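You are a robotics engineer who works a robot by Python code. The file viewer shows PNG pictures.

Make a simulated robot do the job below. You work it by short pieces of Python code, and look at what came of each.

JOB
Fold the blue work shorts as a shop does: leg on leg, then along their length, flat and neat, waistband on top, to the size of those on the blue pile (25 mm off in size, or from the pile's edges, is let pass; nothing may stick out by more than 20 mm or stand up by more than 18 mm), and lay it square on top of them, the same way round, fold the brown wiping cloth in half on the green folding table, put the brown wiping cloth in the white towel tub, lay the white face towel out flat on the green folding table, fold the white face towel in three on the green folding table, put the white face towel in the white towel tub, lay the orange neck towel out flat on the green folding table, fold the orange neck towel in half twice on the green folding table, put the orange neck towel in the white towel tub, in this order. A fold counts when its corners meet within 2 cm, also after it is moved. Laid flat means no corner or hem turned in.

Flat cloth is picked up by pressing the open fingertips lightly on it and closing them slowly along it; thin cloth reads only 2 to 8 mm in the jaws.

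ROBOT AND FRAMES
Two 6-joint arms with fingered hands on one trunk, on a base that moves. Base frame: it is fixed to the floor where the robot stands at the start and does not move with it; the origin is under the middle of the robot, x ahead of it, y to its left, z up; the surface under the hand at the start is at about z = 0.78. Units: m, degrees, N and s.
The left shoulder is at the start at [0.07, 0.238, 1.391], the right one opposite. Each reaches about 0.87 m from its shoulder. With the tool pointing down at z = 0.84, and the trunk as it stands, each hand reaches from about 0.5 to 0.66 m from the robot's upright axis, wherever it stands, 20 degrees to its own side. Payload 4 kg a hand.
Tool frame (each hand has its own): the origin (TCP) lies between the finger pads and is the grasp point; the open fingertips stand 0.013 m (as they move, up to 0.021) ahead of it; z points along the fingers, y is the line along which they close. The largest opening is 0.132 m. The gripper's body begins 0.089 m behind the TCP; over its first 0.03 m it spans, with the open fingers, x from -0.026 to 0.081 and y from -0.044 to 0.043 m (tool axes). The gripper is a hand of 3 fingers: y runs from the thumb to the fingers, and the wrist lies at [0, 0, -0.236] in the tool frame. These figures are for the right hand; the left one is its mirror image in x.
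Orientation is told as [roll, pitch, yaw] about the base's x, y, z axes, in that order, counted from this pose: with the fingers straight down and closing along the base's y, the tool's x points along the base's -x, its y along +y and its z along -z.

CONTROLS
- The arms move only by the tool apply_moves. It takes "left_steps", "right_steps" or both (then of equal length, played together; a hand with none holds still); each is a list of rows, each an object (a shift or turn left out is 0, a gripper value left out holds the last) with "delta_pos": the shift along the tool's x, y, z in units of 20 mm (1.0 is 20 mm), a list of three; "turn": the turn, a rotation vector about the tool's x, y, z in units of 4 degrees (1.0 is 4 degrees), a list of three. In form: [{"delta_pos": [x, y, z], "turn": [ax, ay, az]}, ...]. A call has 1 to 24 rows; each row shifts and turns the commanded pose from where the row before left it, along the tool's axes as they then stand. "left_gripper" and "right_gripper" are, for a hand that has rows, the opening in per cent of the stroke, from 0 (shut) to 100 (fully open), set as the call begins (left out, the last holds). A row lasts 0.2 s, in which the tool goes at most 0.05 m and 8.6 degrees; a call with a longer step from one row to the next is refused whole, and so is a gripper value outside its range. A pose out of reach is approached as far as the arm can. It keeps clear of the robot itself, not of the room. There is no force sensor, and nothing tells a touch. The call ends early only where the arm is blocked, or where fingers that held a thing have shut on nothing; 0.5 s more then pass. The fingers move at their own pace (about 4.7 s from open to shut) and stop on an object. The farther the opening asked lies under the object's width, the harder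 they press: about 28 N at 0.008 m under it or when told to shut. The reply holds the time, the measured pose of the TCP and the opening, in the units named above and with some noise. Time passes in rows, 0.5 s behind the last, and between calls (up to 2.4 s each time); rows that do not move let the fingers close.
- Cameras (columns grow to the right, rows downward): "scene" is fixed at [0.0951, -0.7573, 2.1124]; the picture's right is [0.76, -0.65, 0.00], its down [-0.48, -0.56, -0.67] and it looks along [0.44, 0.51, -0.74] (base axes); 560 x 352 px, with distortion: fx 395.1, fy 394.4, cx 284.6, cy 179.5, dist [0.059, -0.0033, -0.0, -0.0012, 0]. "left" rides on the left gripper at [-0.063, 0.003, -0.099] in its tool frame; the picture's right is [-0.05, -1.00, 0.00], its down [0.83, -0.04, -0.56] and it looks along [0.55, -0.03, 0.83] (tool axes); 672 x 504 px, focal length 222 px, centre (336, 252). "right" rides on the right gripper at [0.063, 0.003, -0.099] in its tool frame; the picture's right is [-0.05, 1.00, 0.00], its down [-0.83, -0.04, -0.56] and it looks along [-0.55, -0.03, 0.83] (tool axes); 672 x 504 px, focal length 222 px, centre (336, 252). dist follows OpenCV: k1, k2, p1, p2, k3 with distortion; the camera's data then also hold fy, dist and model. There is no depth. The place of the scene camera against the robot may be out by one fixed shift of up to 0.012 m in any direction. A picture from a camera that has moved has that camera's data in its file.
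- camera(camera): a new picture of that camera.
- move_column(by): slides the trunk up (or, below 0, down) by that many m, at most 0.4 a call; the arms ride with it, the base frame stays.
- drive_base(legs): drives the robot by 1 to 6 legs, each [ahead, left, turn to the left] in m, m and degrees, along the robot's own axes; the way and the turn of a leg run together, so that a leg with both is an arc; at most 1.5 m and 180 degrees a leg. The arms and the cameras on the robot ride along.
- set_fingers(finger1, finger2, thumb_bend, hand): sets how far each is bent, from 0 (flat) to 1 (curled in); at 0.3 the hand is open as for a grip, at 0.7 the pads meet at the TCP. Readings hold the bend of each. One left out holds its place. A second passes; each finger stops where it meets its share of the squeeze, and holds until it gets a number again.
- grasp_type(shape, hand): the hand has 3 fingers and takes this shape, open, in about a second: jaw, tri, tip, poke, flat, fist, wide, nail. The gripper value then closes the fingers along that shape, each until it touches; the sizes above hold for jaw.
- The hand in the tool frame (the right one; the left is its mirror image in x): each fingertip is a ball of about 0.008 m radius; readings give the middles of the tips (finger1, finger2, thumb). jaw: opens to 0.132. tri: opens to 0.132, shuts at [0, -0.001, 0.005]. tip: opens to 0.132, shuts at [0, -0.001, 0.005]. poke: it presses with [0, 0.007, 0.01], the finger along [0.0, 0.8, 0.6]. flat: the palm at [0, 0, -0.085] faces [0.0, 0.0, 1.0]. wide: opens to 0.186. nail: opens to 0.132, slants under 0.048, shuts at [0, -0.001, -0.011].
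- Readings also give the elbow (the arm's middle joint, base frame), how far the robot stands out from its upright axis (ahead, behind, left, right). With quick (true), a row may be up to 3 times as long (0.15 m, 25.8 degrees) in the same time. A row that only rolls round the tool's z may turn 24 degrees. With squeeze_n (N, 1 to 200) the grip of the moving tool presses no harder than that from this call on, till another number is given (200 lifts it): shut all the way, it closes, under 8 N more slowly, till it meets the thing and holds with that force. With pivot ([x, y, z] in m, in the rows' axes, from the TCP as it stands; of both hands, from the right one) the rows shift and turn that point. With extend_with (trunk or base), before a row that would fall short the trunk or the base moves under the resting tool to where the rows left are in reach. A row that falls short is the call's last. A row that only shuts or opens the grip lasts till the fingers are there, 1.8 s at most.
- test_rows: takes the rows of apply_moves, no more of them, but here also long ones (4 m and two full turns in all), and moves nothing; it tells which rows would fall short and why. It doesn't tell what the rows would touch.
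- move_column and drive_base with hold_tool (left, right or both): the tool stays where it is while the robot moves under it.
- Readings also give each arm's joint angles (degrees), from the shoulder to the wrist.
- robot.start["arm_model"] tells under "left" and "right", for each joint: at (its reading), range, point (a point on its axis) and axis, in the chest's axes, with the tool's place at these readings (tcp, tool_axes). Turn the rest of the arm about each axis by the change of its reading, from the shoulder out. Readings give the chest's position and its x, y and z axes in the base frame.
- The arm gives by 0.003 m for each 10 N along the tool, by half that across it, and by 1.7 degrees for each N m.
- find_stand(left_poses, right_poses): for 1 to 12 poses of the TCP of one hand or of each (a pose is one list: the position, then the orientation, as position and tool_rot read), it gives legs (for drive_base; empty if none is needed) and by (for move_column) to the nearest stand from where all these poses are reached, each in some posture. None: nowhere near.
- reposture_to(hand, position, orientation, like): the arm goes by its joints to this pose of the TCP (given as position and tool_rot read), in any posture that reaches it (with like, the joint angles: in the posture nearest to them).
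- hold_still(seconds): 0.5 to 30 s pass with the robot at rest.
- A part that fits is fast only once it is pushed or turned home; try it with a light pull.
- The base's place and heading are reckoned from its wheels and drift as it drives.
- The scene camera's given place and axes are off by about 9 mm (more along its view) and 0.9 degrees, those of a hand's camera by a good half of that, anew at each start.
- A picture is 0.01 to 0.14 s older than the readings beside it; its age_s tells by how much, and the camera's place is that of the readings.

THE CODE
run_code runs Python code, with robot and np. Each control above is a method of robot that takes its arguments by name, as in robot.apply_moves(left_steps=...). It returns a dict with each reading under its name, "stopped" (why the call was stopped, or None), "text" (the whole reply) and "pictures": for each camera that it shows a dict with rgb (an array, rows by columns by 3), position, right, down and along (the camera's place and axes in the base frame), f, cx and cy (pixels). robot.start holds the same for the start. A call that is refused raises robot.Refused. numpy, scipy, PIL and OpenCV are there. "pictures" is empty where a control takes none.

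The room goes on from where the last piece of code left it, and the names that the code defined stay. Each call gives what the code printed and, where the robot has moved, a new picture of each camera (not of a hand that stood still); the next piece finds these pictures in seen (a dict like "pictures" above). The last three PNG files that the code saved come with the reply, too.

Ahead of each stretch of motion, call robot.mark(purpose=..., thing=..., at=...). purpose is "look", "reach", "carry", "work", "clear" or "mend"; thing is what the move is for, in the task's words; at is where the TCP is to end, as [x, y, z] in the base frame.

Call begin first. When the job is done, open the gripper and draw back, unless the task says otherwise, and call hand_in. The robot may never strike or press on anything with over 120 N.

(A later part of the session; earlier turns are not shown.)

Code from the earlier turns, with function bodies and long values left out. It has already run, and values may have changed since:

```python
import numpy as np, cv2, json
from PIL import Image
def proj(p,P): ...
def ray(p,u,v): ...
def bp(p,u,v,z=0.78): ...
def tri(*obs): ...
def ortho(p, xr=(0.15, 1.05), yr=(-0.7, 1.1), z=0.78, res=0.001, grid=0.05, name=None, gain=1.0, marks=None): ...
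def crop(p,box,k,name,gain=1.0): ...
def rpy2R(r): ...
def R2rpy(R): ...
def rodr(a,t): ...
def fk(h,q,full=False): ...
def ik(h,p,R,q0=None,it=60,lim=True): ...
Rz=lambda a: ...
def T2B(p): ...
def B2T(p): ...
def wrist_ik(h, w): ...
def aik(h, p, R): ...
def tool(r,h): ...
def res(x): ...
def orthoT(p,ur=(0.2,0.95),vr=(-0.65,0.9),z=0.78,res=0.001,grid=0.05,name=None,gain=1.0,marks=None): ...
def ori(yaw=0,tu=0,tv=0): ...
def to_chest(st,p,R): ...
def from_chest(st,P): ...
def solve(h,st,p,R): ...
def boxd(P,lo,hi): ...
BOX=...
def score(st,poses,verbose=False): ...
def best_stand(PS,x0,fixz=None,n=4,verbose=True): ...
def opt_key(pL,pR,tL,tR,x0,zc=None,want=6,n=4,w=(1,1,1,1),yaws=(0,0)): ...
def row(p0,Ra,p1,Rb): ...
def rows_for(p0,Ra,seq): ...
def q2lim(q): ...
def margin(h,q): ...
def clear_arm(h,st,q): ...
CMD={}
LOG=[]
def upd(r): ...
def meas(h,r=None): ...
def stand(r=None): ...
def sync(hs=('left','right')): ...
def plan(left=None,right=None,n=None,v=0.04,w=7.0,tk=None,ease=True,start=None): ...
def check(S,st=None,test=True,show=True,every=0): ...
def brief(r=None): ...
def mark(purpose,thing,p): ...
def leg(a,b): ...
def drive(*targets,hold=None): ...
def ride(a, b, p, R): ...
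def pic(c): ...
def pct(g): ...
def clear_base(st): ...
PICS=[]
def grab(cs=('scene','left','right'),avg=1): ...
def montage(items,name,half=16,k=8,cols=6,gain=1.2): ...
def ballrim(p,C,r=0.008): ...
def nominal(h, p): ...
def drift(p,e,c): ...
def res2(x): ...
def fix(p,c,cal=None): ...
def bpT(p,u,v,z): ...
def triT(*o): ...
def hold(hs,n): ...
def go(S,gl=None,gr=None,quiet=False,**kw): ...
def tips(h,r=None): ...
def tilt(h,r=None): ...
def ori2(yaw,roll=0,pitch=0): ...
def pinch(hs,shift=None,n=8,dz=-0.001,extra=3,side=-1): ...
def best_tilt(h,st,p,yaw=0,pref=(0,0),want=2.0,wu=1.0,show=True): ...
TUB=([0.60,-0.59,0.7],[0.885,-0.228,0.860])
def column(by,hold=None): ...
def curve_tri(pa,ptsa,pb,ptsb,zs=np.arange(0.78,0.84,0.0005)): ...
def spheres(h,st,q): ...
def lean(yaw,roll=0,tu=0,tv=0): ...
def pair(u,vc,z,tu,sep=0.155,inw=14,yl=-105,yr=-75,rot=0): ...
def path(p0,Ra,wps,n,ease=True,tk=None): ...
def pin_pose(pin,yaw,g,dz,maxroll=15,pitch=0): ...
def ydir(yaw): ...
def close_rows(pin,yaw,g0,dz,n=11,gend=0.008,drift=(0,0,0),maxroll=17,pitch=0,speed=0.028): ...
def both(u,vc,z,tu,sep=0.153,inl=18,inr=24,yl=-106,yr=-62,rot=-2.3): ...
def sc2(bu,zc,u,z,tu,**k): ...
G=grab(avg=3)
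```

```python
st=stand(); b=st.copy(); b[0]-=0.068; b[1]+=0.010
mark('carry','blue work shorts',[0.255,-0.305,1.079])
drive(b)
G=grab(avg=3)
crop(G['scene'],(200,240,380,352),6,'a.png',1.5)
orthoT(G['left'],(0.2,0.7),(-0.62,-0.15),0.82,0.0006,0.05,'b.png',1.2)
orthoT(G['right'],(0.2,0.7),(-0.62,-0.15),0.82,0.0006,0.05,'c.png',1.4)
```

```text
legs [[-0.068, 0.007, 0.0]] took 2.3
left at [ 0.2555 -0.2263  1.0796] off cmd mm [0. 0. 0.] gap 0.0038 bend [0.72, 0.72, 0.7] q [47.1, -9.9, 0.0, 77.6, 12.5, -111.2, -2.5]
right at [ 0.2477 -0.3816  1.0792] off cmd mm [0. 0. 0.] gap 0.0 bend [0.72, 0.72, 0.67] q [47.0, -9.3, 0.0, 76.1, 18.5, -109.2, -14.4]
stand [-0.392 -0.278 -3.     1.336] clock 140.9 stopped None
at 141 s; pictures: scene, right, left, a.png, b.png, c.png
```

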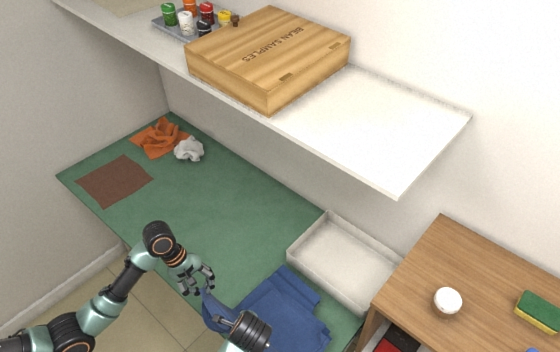

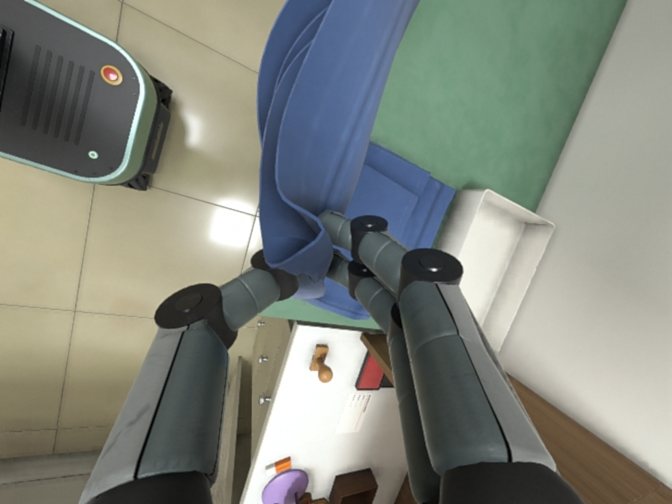

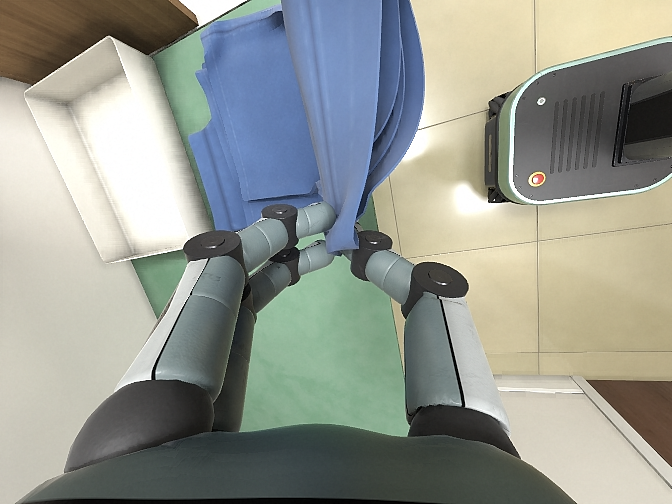

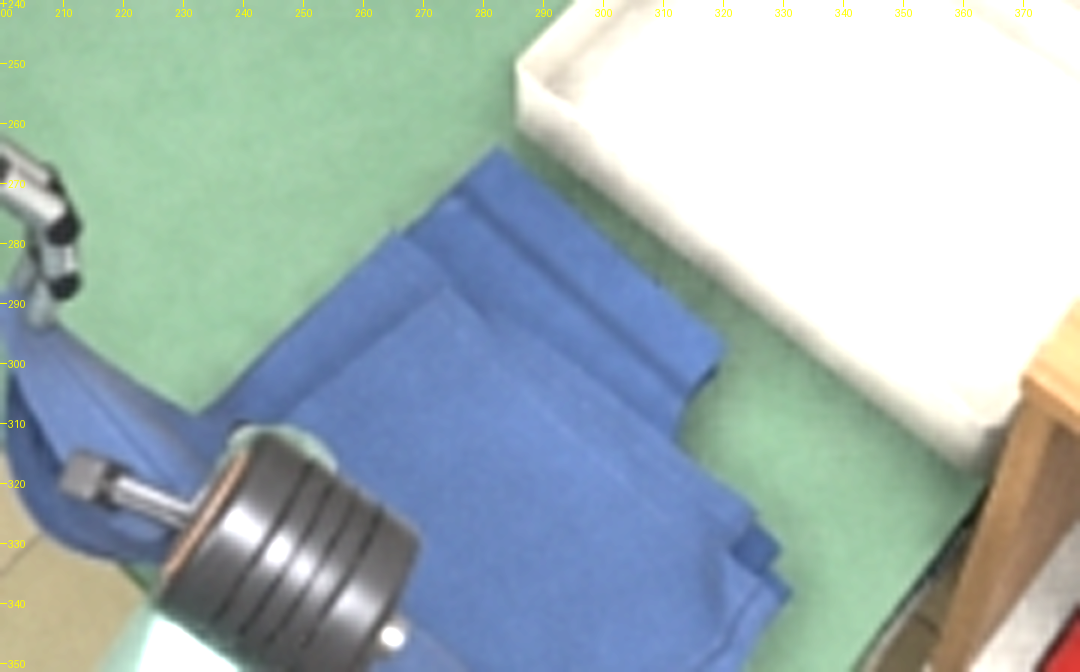

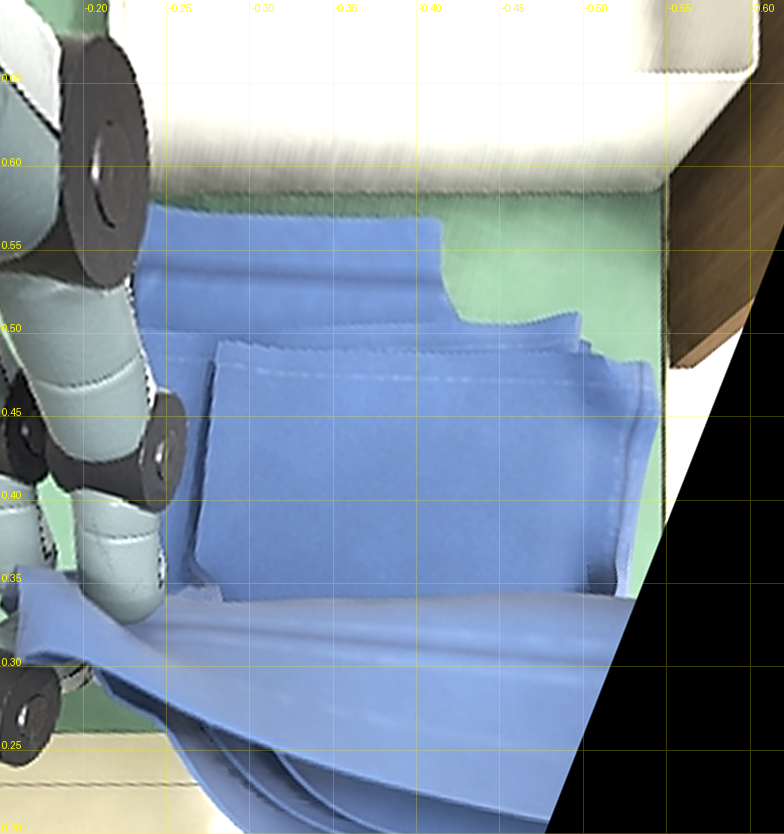

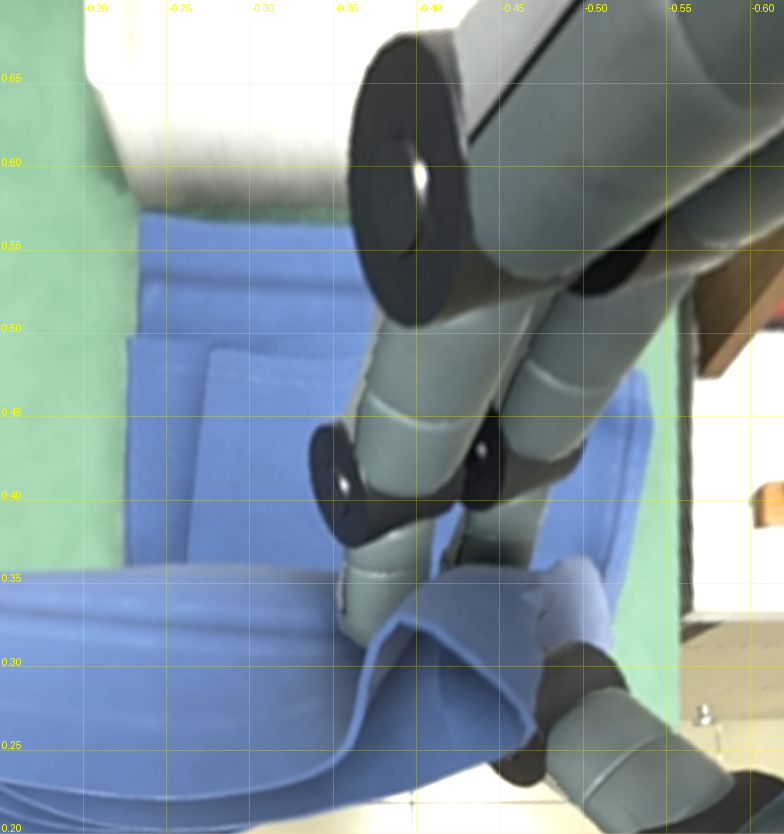

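```python
G=grab(avg=6)
crop(G['right'],(230,0,430,330),3.2,'a.png',1.7)
crop(G['left'],(270,0,470,280),3.6,'b.png',1.15)
crop(G['scene'],(170,240,350,352),6,'c.png',1.7)
```

```text
at 142 s; pictures: a.png, b.png, c.png
```

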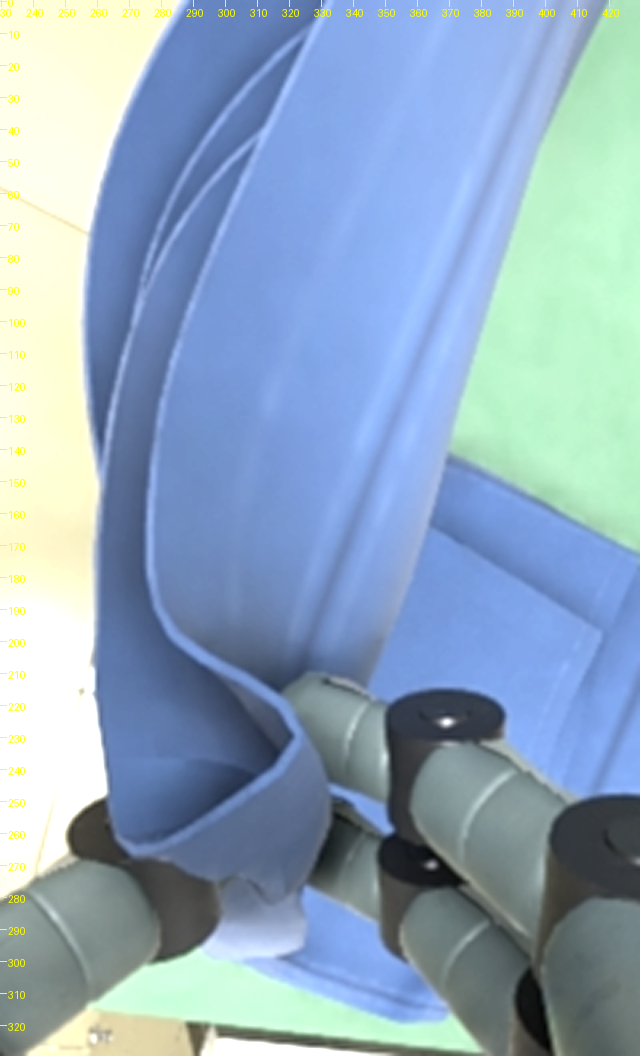

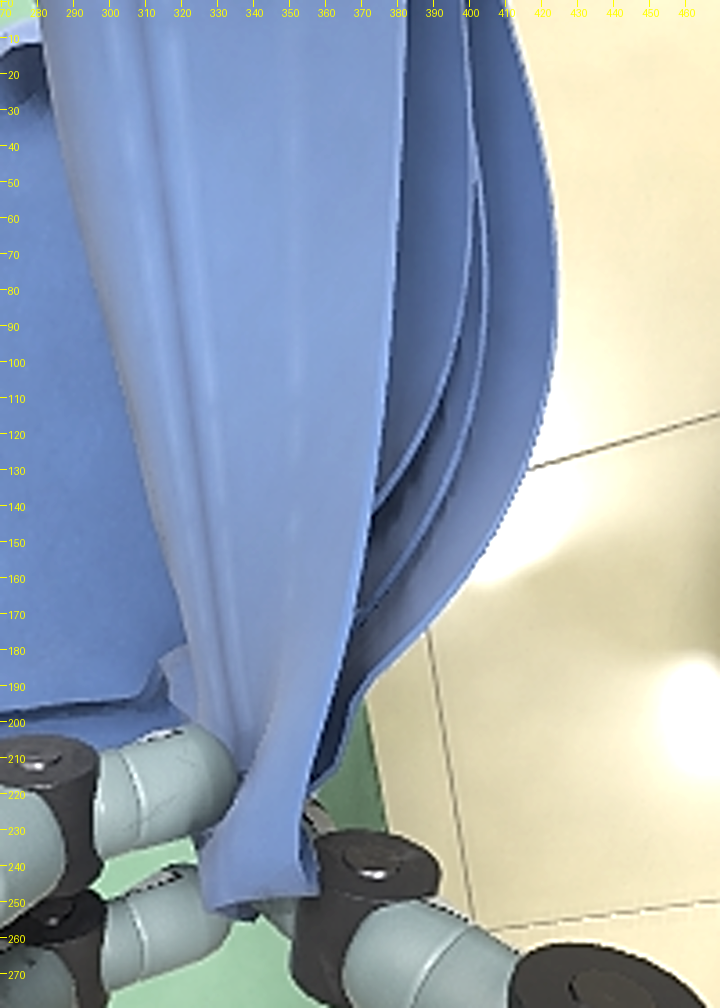

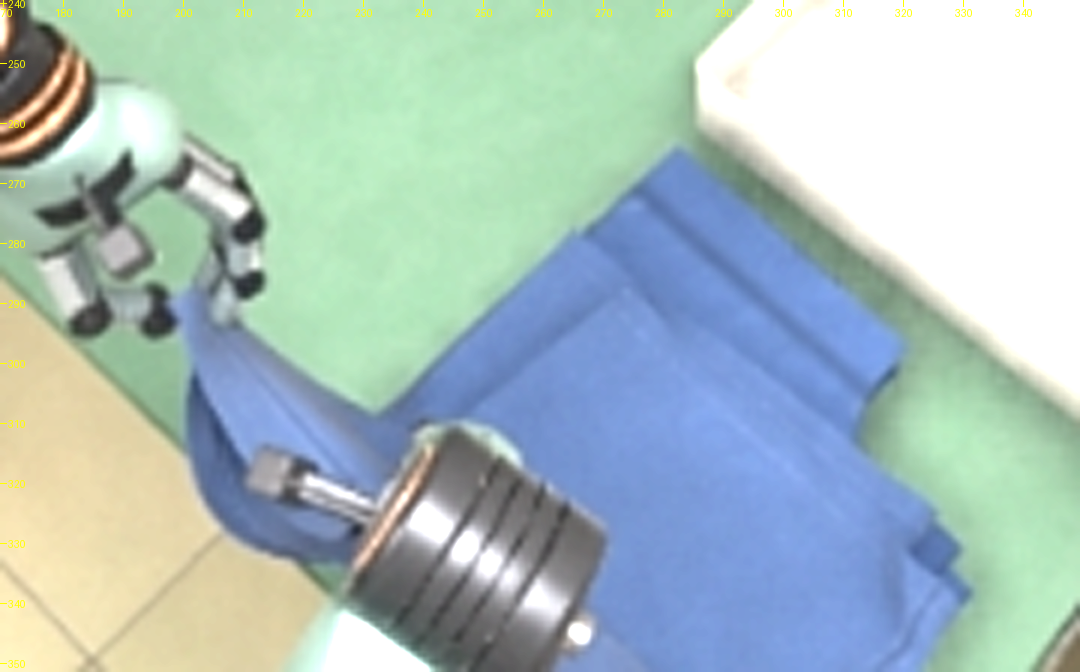

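```python
L=G['left'];Rr_=G['right']
e1L=[(410,0),(419,35),(424,75),(422,105),(417,128),(405,152),(390,173),(371,192),(362,212)]
e1R=[(286,0),(274,20),(264,45),(258,72),(256,100),(257,125),(260,146)]
e2L=[(398,0),(400,30),(403,60),(405,85),(401,115),(388,145),(369,172)]
e2R=[(326,8),(305,25),(288,50),(278,75),(274,92),(266,125),(262,150)]
e3L=[(398,0),(400,30),(401,60),(399,85),(390,115),(373,141)]
e3R=[(311,40),(295,56),(282,76),(274,92),(266,125),(261,155),(260,200),(264,255),(270,266)]
e4L=[(382,0),(380,60),(376,120),(369,165),(358,205),(353,230)]
e4R=[(329,0),(311,42),(293,85),(280,125),(276,170),(282,197),(303,211),(321,228)]
for n,(a,b) in {'1':(e1R,e1L),'2':(e2R,e2L),'3':(e3R,e3L),'4':(e4R,e4L)}.items():
    print(n)
    try:
        print(curve_tri(Rr_,a,L,b))
    except Exception as ex: print(ex)
print(tips('left'),tips('right'))
```

```text
1
[[ 0.187  -0.1291  0.8395 81.4756]
 [ 0.1795 -0.1562  0.8395 75.8665]
 [ 0.1754 -0.1874  0.8395 63.2101]
 [ 0.176  -0.219   0.8395 46.9792]
 [ 0.1814 -0.2507  0.8395 28.8766]
 [ 0.1897 -0.2787  0.8395 10.6847]
 [ 0.1983 -0.2939  0.794   0.1184]]
2
[[  0.2347  -0.1094   0.8395 105.7889]
 [  0.2154  -0.1411   0.8395  90.4721]
 [  0.2033  -0.1779   0.8395  72.5286]
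 [  0.1992  -0.2107   0.8395  56.7962]
 [  0.1997  -0.2318   0.8395  46.6334]
 [  0.2002  -0.274    0.8395  25.602 ]
 [  0.2031  -0.3062   0.8395  10.0314]]
3
[[  0.2271  -0.1525   0.8395 109.7093]
 [  0.2132  -0.1798   0.8395  94.1455]
 [  0.2042  -0.2094   0.8395  77.0762]
 [  0.1997  -0.2318   0.8395  64.3242]
 [  0.2002  -0.274    0.8395  40.2258]
 [  0.2035  -0.3129   0.8395  19.1124]
 [  0.2185  -0.3726   0.78     8.2787]
 [  0.2483  -0.4634   0.78    45.2313]
 [  0.2636  -0.481    0.78    56.7538]]
4
[[ 0.2356 -0.0993  0.8395 67.786 ]
 [ 0.2278 -0.1546  0.8395 49.3128]
 [ 0.22   -0.2128  0.8395 40.5903]
 [ 0.2171 -0.2665  0.8395 27.3469]
 [ 0.2273 -0.3246  0.8395  7.383 ]
 [ 0.2514 -0.3564  0.78    9.604 ]
 [ 0.2931 -0.3683  0.78   34.8412]
 [ 0.3348 -0.3883  0.78   60.7701]]
[[ 0.2561 -0.2388  1.0827]
 [ 0.2643 -0.217   1.0758]
 [ 0.2469 -0.2252  1.0732]] [[ 0.2447 -0.3686  1.0788]
 [ 0.2547 -0.388   1.0706]
 [ 0.2385 -0.3849  1.0719]]
at 142 s; pictures: none, as the robot has not moved
```

```python
np.set_printoptions(suppress=True,linewidth=160)
for n,(a,b) in {'1':(e1R,e1L),'2':(e2R,e2L),'3':(e3R,e3L),'4':(e4R,e4L)}.items():
    print(n); print(curve_tri(Rr_,a,L,b,zs=np.arange(1.02,1.15,0.0005)))
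print(B2T(L['position']),B2T(Rr_['position']))
```

```text
1
[[ 0.2013 -0.2883  1.0705  2.6995]
 [ 0.198  -0.2911  1.0605  6.6762]
 [ 0.1953 -0.2957  1.048   7.5758]
 [ 0.1941 -0.3016  1.0325  4.4988]
 [ 0.1963 -0.3148  1.0305  0.0403]
 [ 0.2008 -0.3308  1.0445  0.0541]
 [ 0.2045 -0.3387  1.036   9.7487]]
2
[[ 0.2179 -0.2725  1.058   0.1832]
 [ 0.2105 -0.2955  1.0755  0.0677]
 [ 0.2064 -0.2937  1.051   5.0664]
 [ 0.2044 -0.299   1.035   5.6505]
 [ 0.2043 -0.3034  1.023   3.6322]
 [ 0.2045 -0.3223  1.02    1.4689]
 [ 0.2061 -0.3402  1.035   1.1618]]
3
[[  0.2152  -0.2873   1.0565   0.098 ]
 [  0.21    -0.3009   1.063    0.3723]
 [  0.2067  -0.3055   1.0505   5.1444]
 [  0.2047  -0.3099   1.0395   6.9115]
 [  0.2045  -0.3223   1.02     2.9909]
 [  0.2062  -0.3426   1.0315   2.0474]
 [  0.2124  -0.3687   1.02    39.3739]
 [  0.2245  -0.4054   1.02   116.8261]
 [  0.2307  -0.4126   1.02   131.8231]]
4
[[ 0.2149 -0.3014  1.1     6.1981]
 [ 0.2136 -0.3081  1.089   7.7699]
 [ 0.212  -0.3173  1.074   9.0294]
 [ 0.2116 -0.3291  1.0555  6.7394]
 [ 0.2173 -0.3464  1.02    5.2653]
 [ 0.2257 -0.3621  1.02   25.8613]
 [ 0.2426 -0.3669  1.02   52.4327]
 [ 0.2595 -0.3751  1.02   80.3088]]
[ 0.22118043 -0.24516522  1.19120323] [ 0.20829396 -0.36604341  1.18327679]
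at 142 s; pictures: none, as the robot has not moved
```

```python
sync()
d=np.array([0,-0.045,0])
S=plan(left=[(CMD['left'][0]+d,CMD['left'][1])],right=[(CMD['right'][0]+d,CMD['right'][1])],n=6)
ok=check(S)
if ok:
    mark('work','blue work shorts',(S['left'][-1][0]+S['right'][-1][0])/2)
    go(S)
    G=grab(avg=3)
    crop(G['scene'],(200,240,380,352),6,'a.png',1.5)
    orthoT(G['left'],(0.2,0.7),(-0.62,-0.15),0.82,0.0006,0.05,'b.png',1.2)
    orthoT(G['right'],(0.2,0.7),(-0.62,-0.15),0.82,0.0006,0.05,'c.png',1.4)
```

```text
rows 6 tight: {'left j2': (2.659, 5), 'left j5': (4.803, 0), 'right j2': (9.048, 0), 'right j5': (5.387, 5)}
every row is in reach
left at [ 0.2578 -0.272   1.0785] off cmd mm [ 2.3 -0.7 -1.1] gap 0.0038 bend [0.72, 0.72, 0.7] q [48.2, -15.6, 0.0, 74.3, 7.5, -108.7, -1.3]
right at [ 0.2487 -0.4274  1.0781] off cmd mm [ 1.  -0.8 -1.1] gap 0.0 bend [0.72, 0.72, 0.67] q [46.8, -3.2, 0.0, 77.3, 24.1, -110.5, -15.5]
stand [-0.389 -0.278 -3.     1.336] clock 144.4 stopped None
at 145 s; pictures: scene, right, left, a.png, b.png, c.png
```

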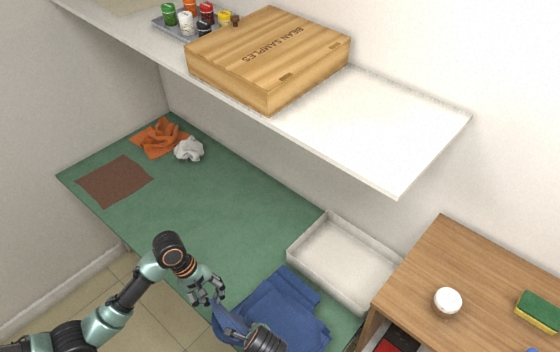

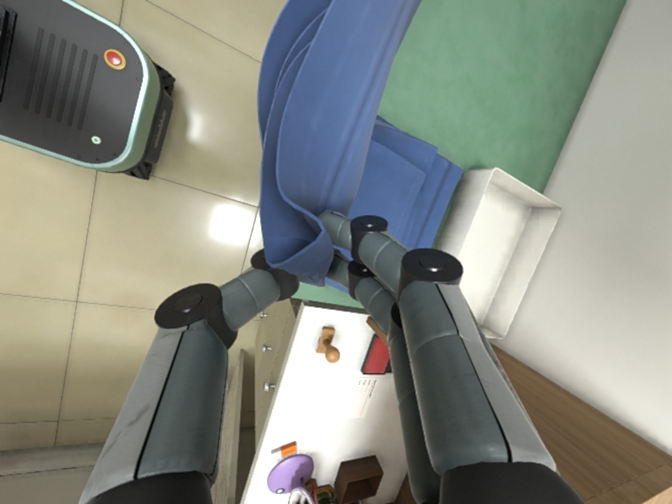

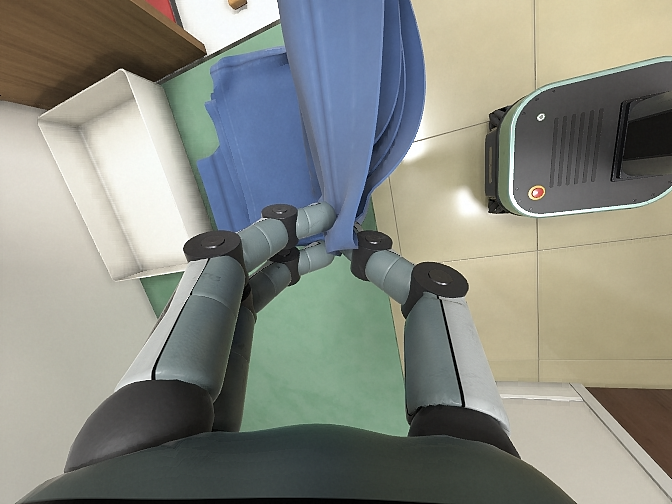

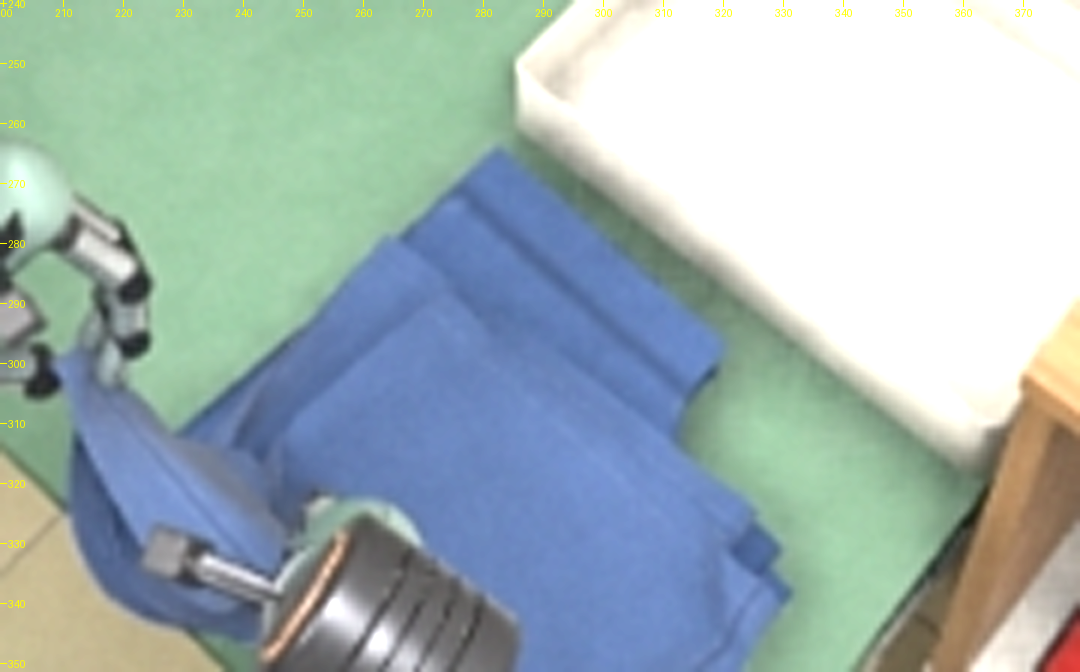

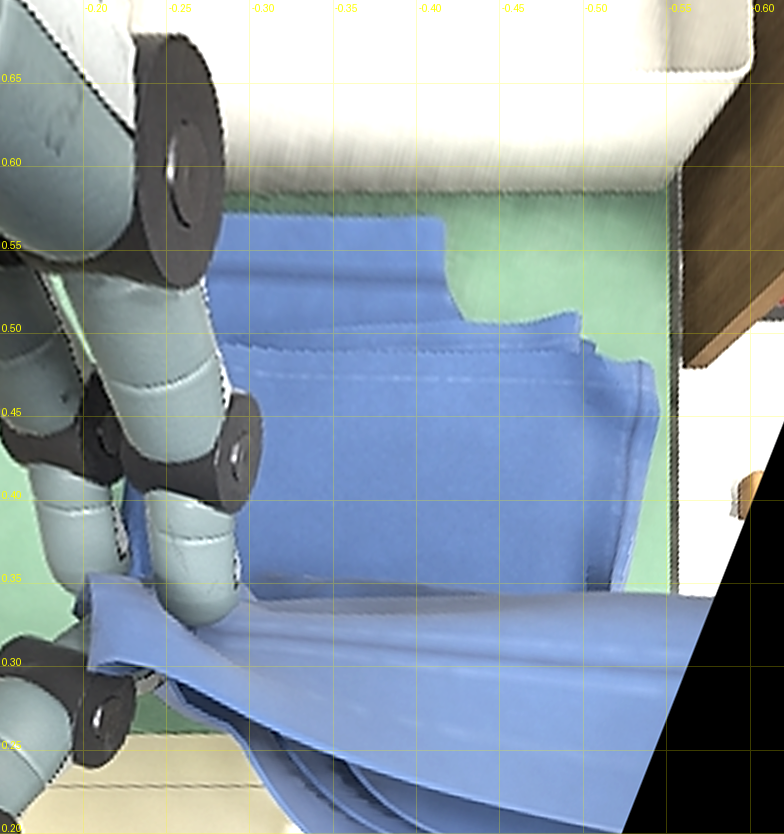

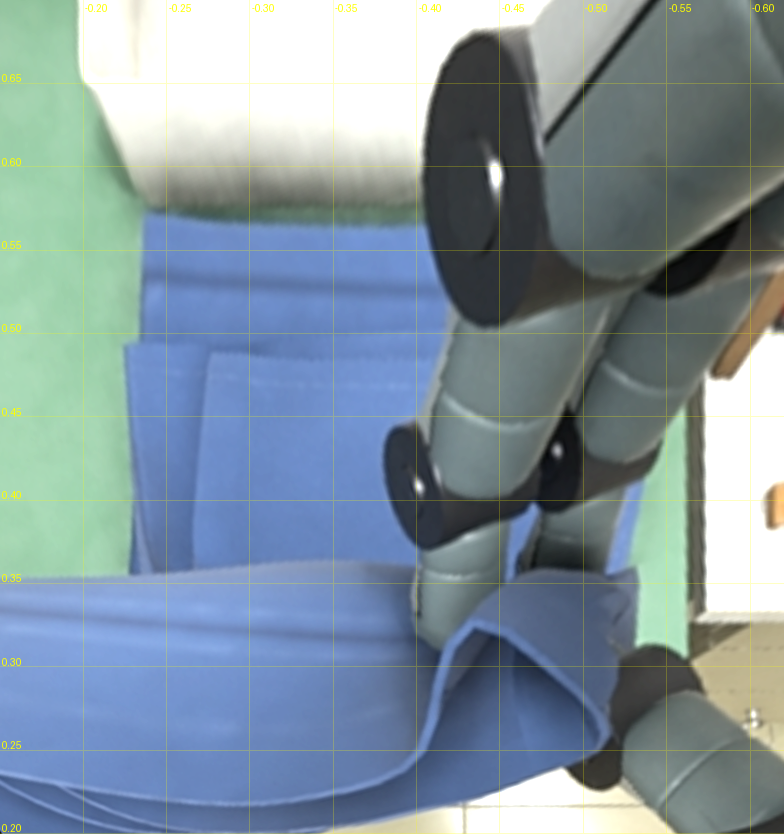

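```python
print([(i,t,list(o)) for i,(t,o) in enumerate(PICS)][-22:])
ims=[]
for t,o in PICS[-16:-4]:
    if 'scene' in o:
        im=o['scene']['rgb'][130:352,110:380]
        im=np.clip(cv2.resize(im,None,fx=1.9,fy=1.9,interpolation=cv2.INTER_CUBIC)*1.35,0,255).astype(np.uint8)
        cv2.putText(im,str(t),(5,25),0,0.8,(255,0,0),2); ims.append(im)
while len(ims)%3: ims.append(np.zeros_like(ims[0]))
Image.fromarray(np.vstack([np.hstack(ims[i:i+3]) for i in range(0,len(ims),3)])).save('a.png')
```

```text
[(19, 72.1, ['scene', 'left', 'right']), (20, 79.4, ['left', 'right']), (21, 81.4, ['left', 'right']), (22, 84.1, ['left', 'right']), (23, 86.9, ['scene', 'left', 'right']), (24, 89.3, ['left', 'right']), (25, 89.3, ['scene', 'left', 'right']), (26, 93.9, ['right']), (27, 97.8, ['right']), (28, 101.6, ['scene', 'left', 'right']), (29, 105.2, ['scene', 'left', 'right']), (30, 109.0, ['scene', 'left', 'right']), (31, 109.0, ['scene', 'left', 'right']), (32, 118.7, ['scene', 'left', 'right']), (33, 125.8, ['scene', 'left', 'right']), (34, 134.1, ['scene', 'left', 'right']), (35, 138.6, ['scene', 'left', 'right']), (36, 138.6, ['scene', 'left', 'right']), (37, 138.6, ['scene', 'left', 'right']), (38, 140.9, ['scene', 'left', 'right']), (39, 140.9, ['scene', 'left', 'right']), (40, 144.4, ['scene', 'left', 'right'])]
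at 145 s; pictures: a.png
```

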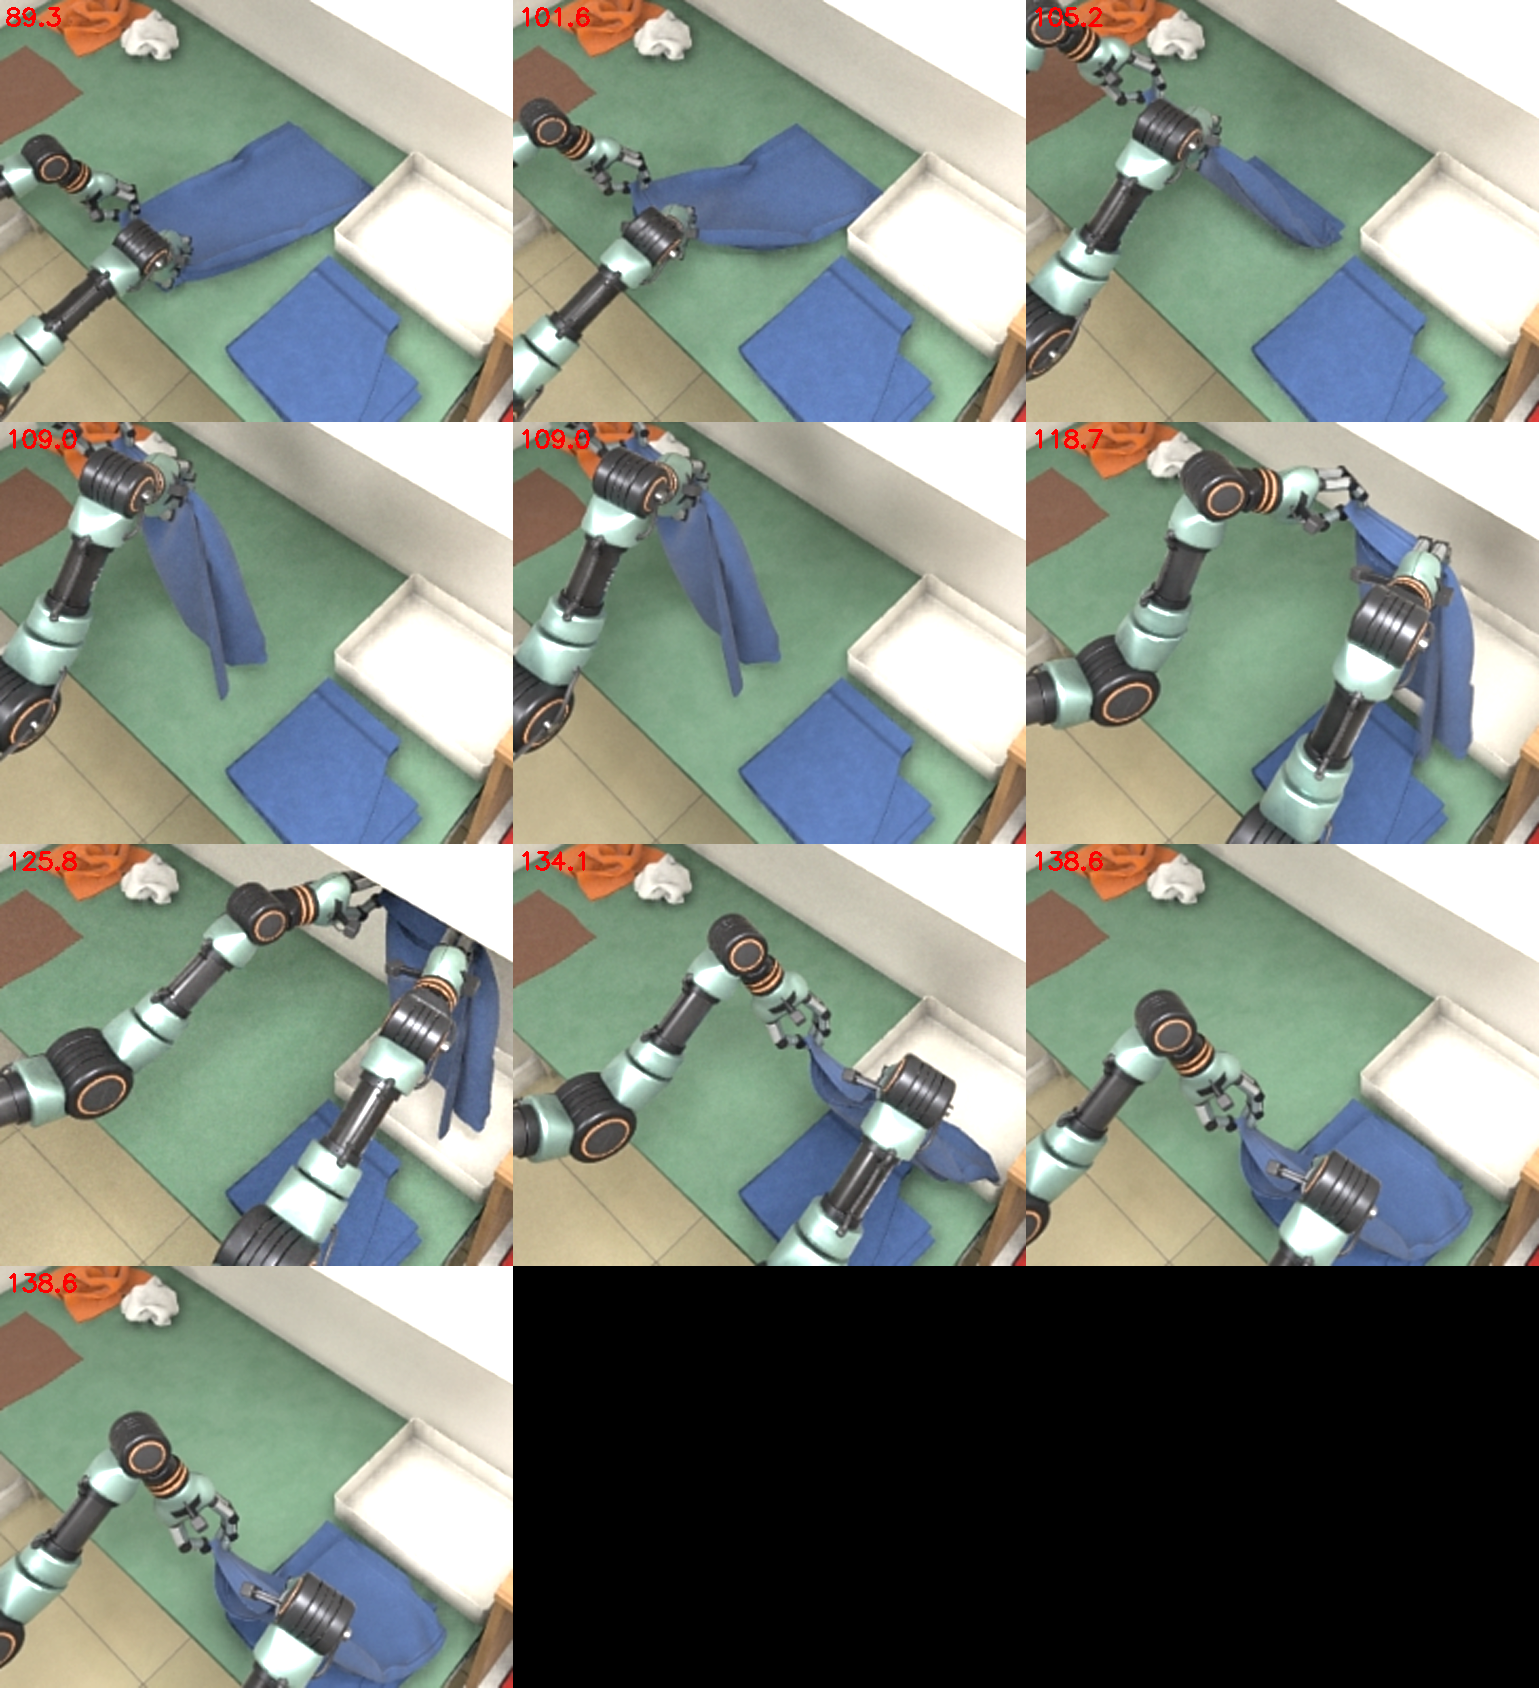

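```python
sync()
Lp,Rp=both(0.345,-0.330,1.185,33,sep=0.157,inl=20,inr=25)
Lm,Rm=both(0.295,-0.340,1.135,21,sep=0.157,inl=20,inr=25)
S=plan(left=[Lm,Lp],right=[Rm,Rp],n=10)
ok=check(S,every=3)
print(ok)
if ok:
    mark('mend','blue work shorts',(Lp[0]+Rp[0])/2)
    go(S)
    G=grab(avg=3)
    crop(G['scene'],(200,220,380,352),6,'a.png',1.5)
    orthoT(G['left'],(0.2,0.7),(-0.62,-0.15),0.82,0.0006,0.05,'b.png',1.2)
    orthoT(G['right'],(0.2,0.7),(-0.62,-0.15),0.82,0.0006,0.05,'c.png',1.4)
```

```text
0 left [ 0.262 -0.271  1.085] [  49.  -15.   73.    8. -108.   -1.]
0 right [ 0.253 -0.427  1.084] [  48.   -3.   76.   24. -109.  -16.]
3 left [ 0.287 -0.264  1.122] [  52.  -15.   74.    7. -105.   -2.]
3 right [ 0.28  -0.421  1.121] [  51.   -4.   76.   22. -106.  -16.]
6 left [ 0.324 -0.256  1.163] [ 55. -13.  74.   7. -99.  -3.]
6 right [ 0.318 -0.413  1.163] [ 54.  -6.  75.  19. -99. -17.]
9 left [ 0.348 -0.252  1.185] [ 57. -13.  72.   7. -94.  -4.]
9 right [ 0.342 -0.408  1.185] [ 56.  -7.  73.  18. -93. -17.]
rows 10 tight: {'left j2': (2.736, 0), 'left j5': (7.385, 0), 'right j5': (5.581, 0)}
every row is in reach
True
left at [ 0.347  -0.2519  1.1842] off cmd mm [-1.2 -0.4 -0.8] gap 0.0038 bend [0.72, 0.72, 0.69] q [56.3, -12.9, 0.0, 74.4, 6.4, -95.0, -4.1]
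right at [ 0.3421 -0.4086  1.1852] off cmd mm [ 0.2 -0.2  0.2] gap 0.0 bend [0.72, 0.72, 0.67] q [56.2, -6.7, 0.0, 74.1, 17.9, -94.3, -17.1]
stand [-0.388 -0.278 -3.     1.336] clock 147.7 stopped None
at 148 s; pictures: scene, right, left, a.png, b.png, c.png
```

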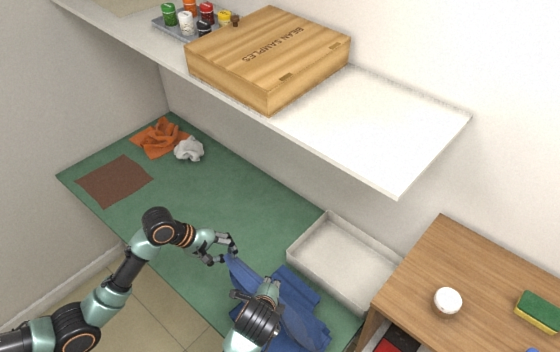

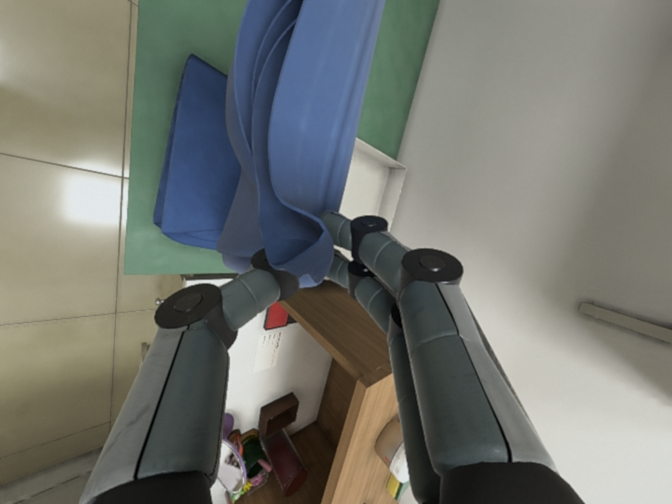

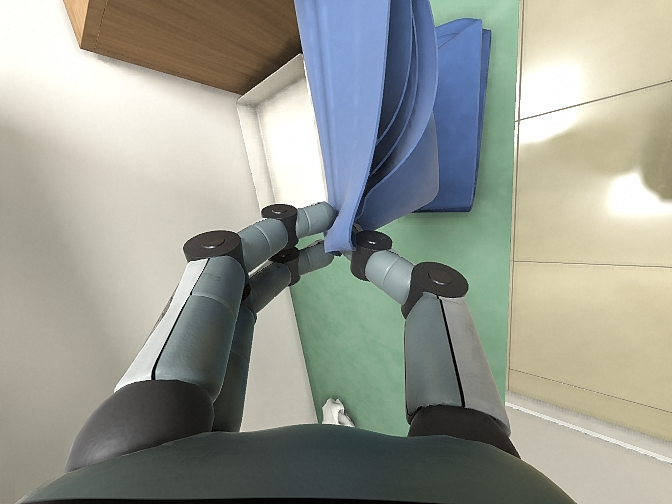

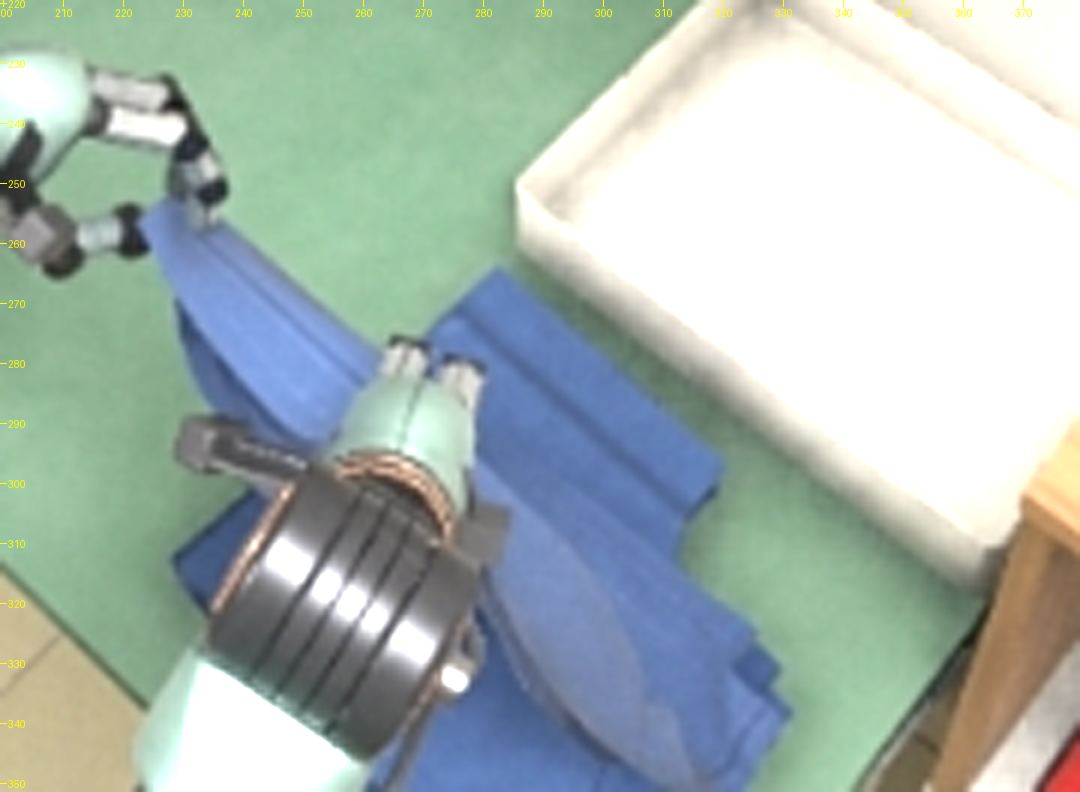

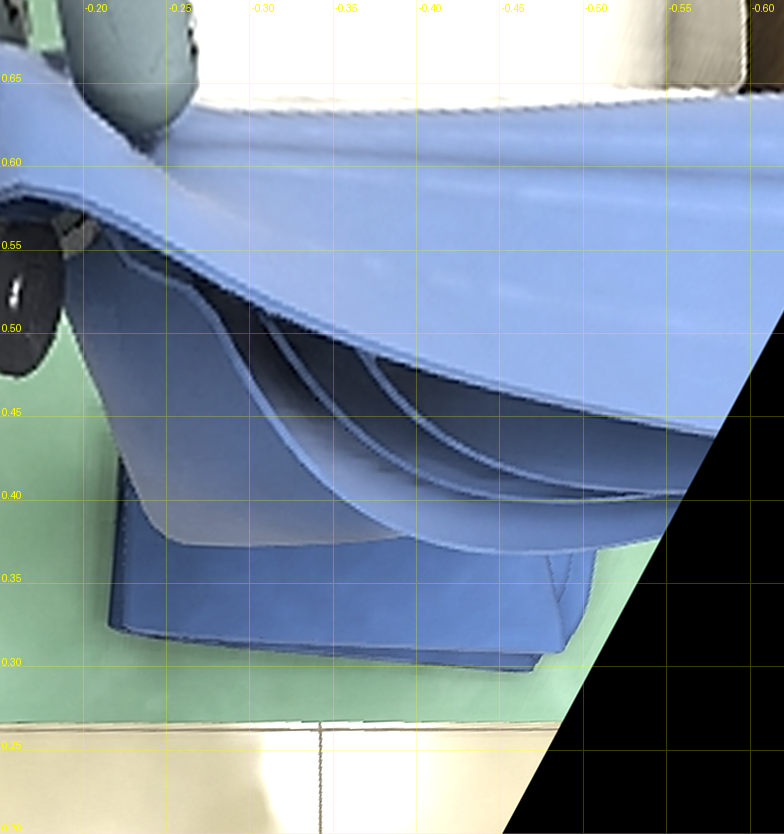

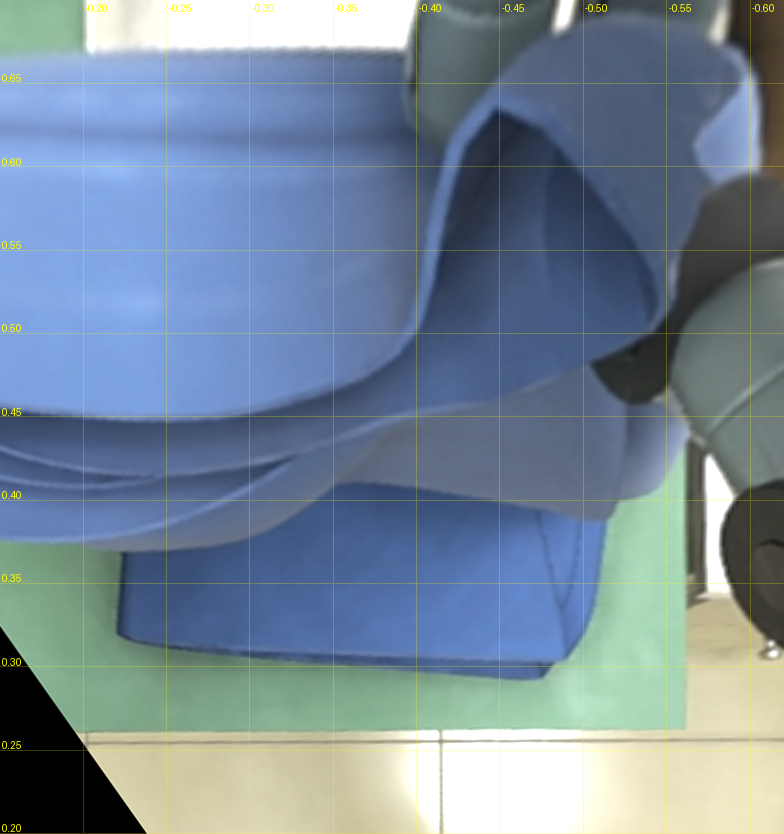

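```python
for r in LOG[-16:]:
    try:
        pl,Rl_=meas('left',r); pr,Rr2=meas('right',r)
        print(r['clock'],stand(r).round(3),pl.round(3),pr.round(3),'zdir',Rl_[:,2].round(2),r['left_joint angles'],r['right_joint angles'],r['left_finger_gap'],r['right_finger_gap'])
    except Exception as e: print(e)
print(BOX,TUB)
```

```text
90.6 [-0.281  0.058 -2.6    1.336] [0.371 0.115 0.808] [ 0.365 -0.045  0.807] zdir [ 0.26 -0.16 -0.95] [35.5, -12.0, 0.0, 47.7, -2.8, -67.2, -23.2] [43.3, -12.2, 0.0, 34.7, -1.2, -66.8, -32.7] 0.0042 0.0054
93.9 [-0.281  0.058 -2.6    1.336] [0.371 0.115 0.808] [ 0.354 -0.044  0.806] zdir [ 0.26 -0.16 -0.95] [35.5, -12.0, 0.0, 47.8, -2.8, -67.2, -23.2] [50.0, -12.5, 0.0, 23.2, -2.0, -67.6, -44.8] 0.0038 0.0486
95.1 [-0.282  0.058 -2.6    1.336] [0.371 0.115 0.809] [ 0.353 -0.043  0.799] zdir [ 0.26 -0.16 -0.95] [35.7, -12.0, 0.0, 47.5, -2.7, -67.0, -23.1] [52.4, -12.4, 0.0, 17.0, -1.3, -63.6, -44.6] 0.0038 0.049
97.8 [-0.281  0.058 -2.6    1.336] [0.371 0.115 0.808] [ 0.365 -0.035  0.799] zdir [ 0.26 -0.16 -0.95] [35.6, -12.0, 0.0, 47.6, -2.8, -67.1, -23.1] [43.1, -10.7, 0.0, 32.9, 7.0, -63.6, -50.5] 0.0042 0.0
101.6 [-0.28   0.058 -2.6    1.336] [0.385 0.113 0.929] [ 0.379 -0.033  0.931] zdir [ 0.39 -0.31 -0.87] [30.3, -11.1, 0.0, 75.2, 6.2, -80.3, -14.5] [29.1, -10.7, 0.0, 74.9, 13.8, -76.9, -37.2] 0.0038 0.0
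105.2 [-0.28   0.058 -2.6    1.336] [0.443 0.117 1.14 ] [ 0.437 -0.036  1.14 ] zdir [ 0.44 -0.31 -0.84] [53.3, -10.2, 0.0, 74.1, 7.8, -97.6, -5.9] [52.8, -10.9, 0.0, 73.2, 13.2, -94.7, -16.9] 0.0038 0.0
109.0 [-0.279  0.058 -2.6    1.336] [0.473 0.116 1.294] [ 0.467 -0.036  1.295] zdir [ 0.59 -0.31 -0.75] [69.6, -9.8, 0.0, 69.5, 8.2, -98.9, -3.7] [69.3, -10.9, 0.0, 68.4, 12.9, -96.0, -13.4] 0.0038 0.0
115.5 [-0.28   0.058 -2.6    1.336] [0.474 0.118 1.325] [ 0.467 -0.038  1.326] zdir [ 0.79 -0.3  -0.53] [60.4, -12.6, 0.0, 85.7, 2.7, -89.3, -6.7] [59.9, -14.3, 0.0, 84.7, 6.0, -86.6, -16.7] 0.0038 0.0
117.7 [-0.18  -0.3   -3.2    1.336] [ 0.573 -0.246  1.325] [ 0.565 -0.402  1.325] zdir [ 0.79 -0.3  -0.54] [60.4, -12.5, 0.0, 85.9, 2.7, -89.5, -6.7] [59.9, -14.4, 0.0, 84.7, 5.9, -86.7, -16.7] 0.0038 0.0
125.8 [-0.181 -0.295 -3.2    1.336] [ 0.707 -0.246  1.305] [ 0.701 -0.402  1.306] zdir [ 0.92 -0.28 -0.28] [67.4, -9.3, 0.0, 52.4, 5.1, -46.2, -10.0] [69.3, -10.7, 0.0, 47.1, 11.9, -42.1, -24.6] 0.0038 0.0
134.1 [-0.182 -0.295 -3.2    1.336] [ 0.495 -0.247  1.123] [ 0.486 -0.404  1.124] zdir [ 0.25 -0.35 -0.9 ] [53.1, -9.7, 0.0, 74.5, 12.5, -109.0, -2.1] [52.9, -8.7, 0.0, 73.7, 18.6, -107.4, -14.2] 0.0038 0.0
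136.6 [-0.182 -0.295 -3.2    1.336] [ 0.465 -0.243  1.078] [ 0.457 -0.4    1.079] zdir [ 0.16 -0.35 -0.92] [47.2, -9.7, 0.0, 77.6, 12.7, -111.2, -2.5] [47.1, -9.2, 0.0, 76.2, 18.6, -109.3, -14.4] 0.0038 0.0
138.6 [-0.321 -0.288 -2.9    1.336] [ 0.326 -0.236  1.079] [ 0.319 -0.392  1.078] zdir [ 0.17 -0.35 -0.92] [47.1, -9.8, 0.0, 77.6, 12.6, -111.2, -2.5] [47.1, -9.2, 0.0, 76.1, 18.6, -109.2, -14.4] 0.0038 0.0
140.9 [-0.392 -0.278 -3.     1.336] [ 0.256 -0.226  1.08 ] [ 0.248 -0.382  1.079] zdir [ 0.17 -0.35 -0.92] [47.1, -9.9, 0.0, 77.6, 12.5, -111.2, -2.5] [47.0, -9.3, 0.0, 76.1, 18.5, -109.2, -14.4] 0.0038 0.0
144.4 [-0.389 -0.278 -3.     1.336] [ 0.258 -0.272  1.078] [ 0.249 -0.427  1.078] zdir [ 0.17 -0.35 -0.92] [48.2, -15.6, 0.0, 74.3, 7.5, -108.7, -1.3] [46.8, -3.2, 0.0, 77.3, 24.1, -110.5, -15.5] 0.0038 0.0
147.7 [-0.388 -0.278 -3.     1.336] [ 0.347 -0.252  1.184] [ 0.342 -0.409  1.185] zdir [ 0.52 -0.34 -0.78] [56.3, -12.9, 0.0, 74.4, 6.4, -95.0, -4.1] [56.2, -6.7, 0.0, 74.1, 17.9, -94.3, -17.1] 0.0038 0.0
{'back': ([0.9, -3, 0], [2, 3, 3]), 'leftwall': ([-3, 0.865, 0], [2, 2, 3]), 'shelf': ([0.54, -0.59, 1.47], [1, 1, 1.8]), 'cab': ([0.48, -2, 0], [1, -0.605, 1.15]), 'bracket': ([0.6, -0.47, 1.45], [0.9, -0.41, 1.5])} ([0.6, -0.59, 0.7], [0.885, -0.228, 0.86])
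at 148 s; pictures: none, as the robot has not moved
```

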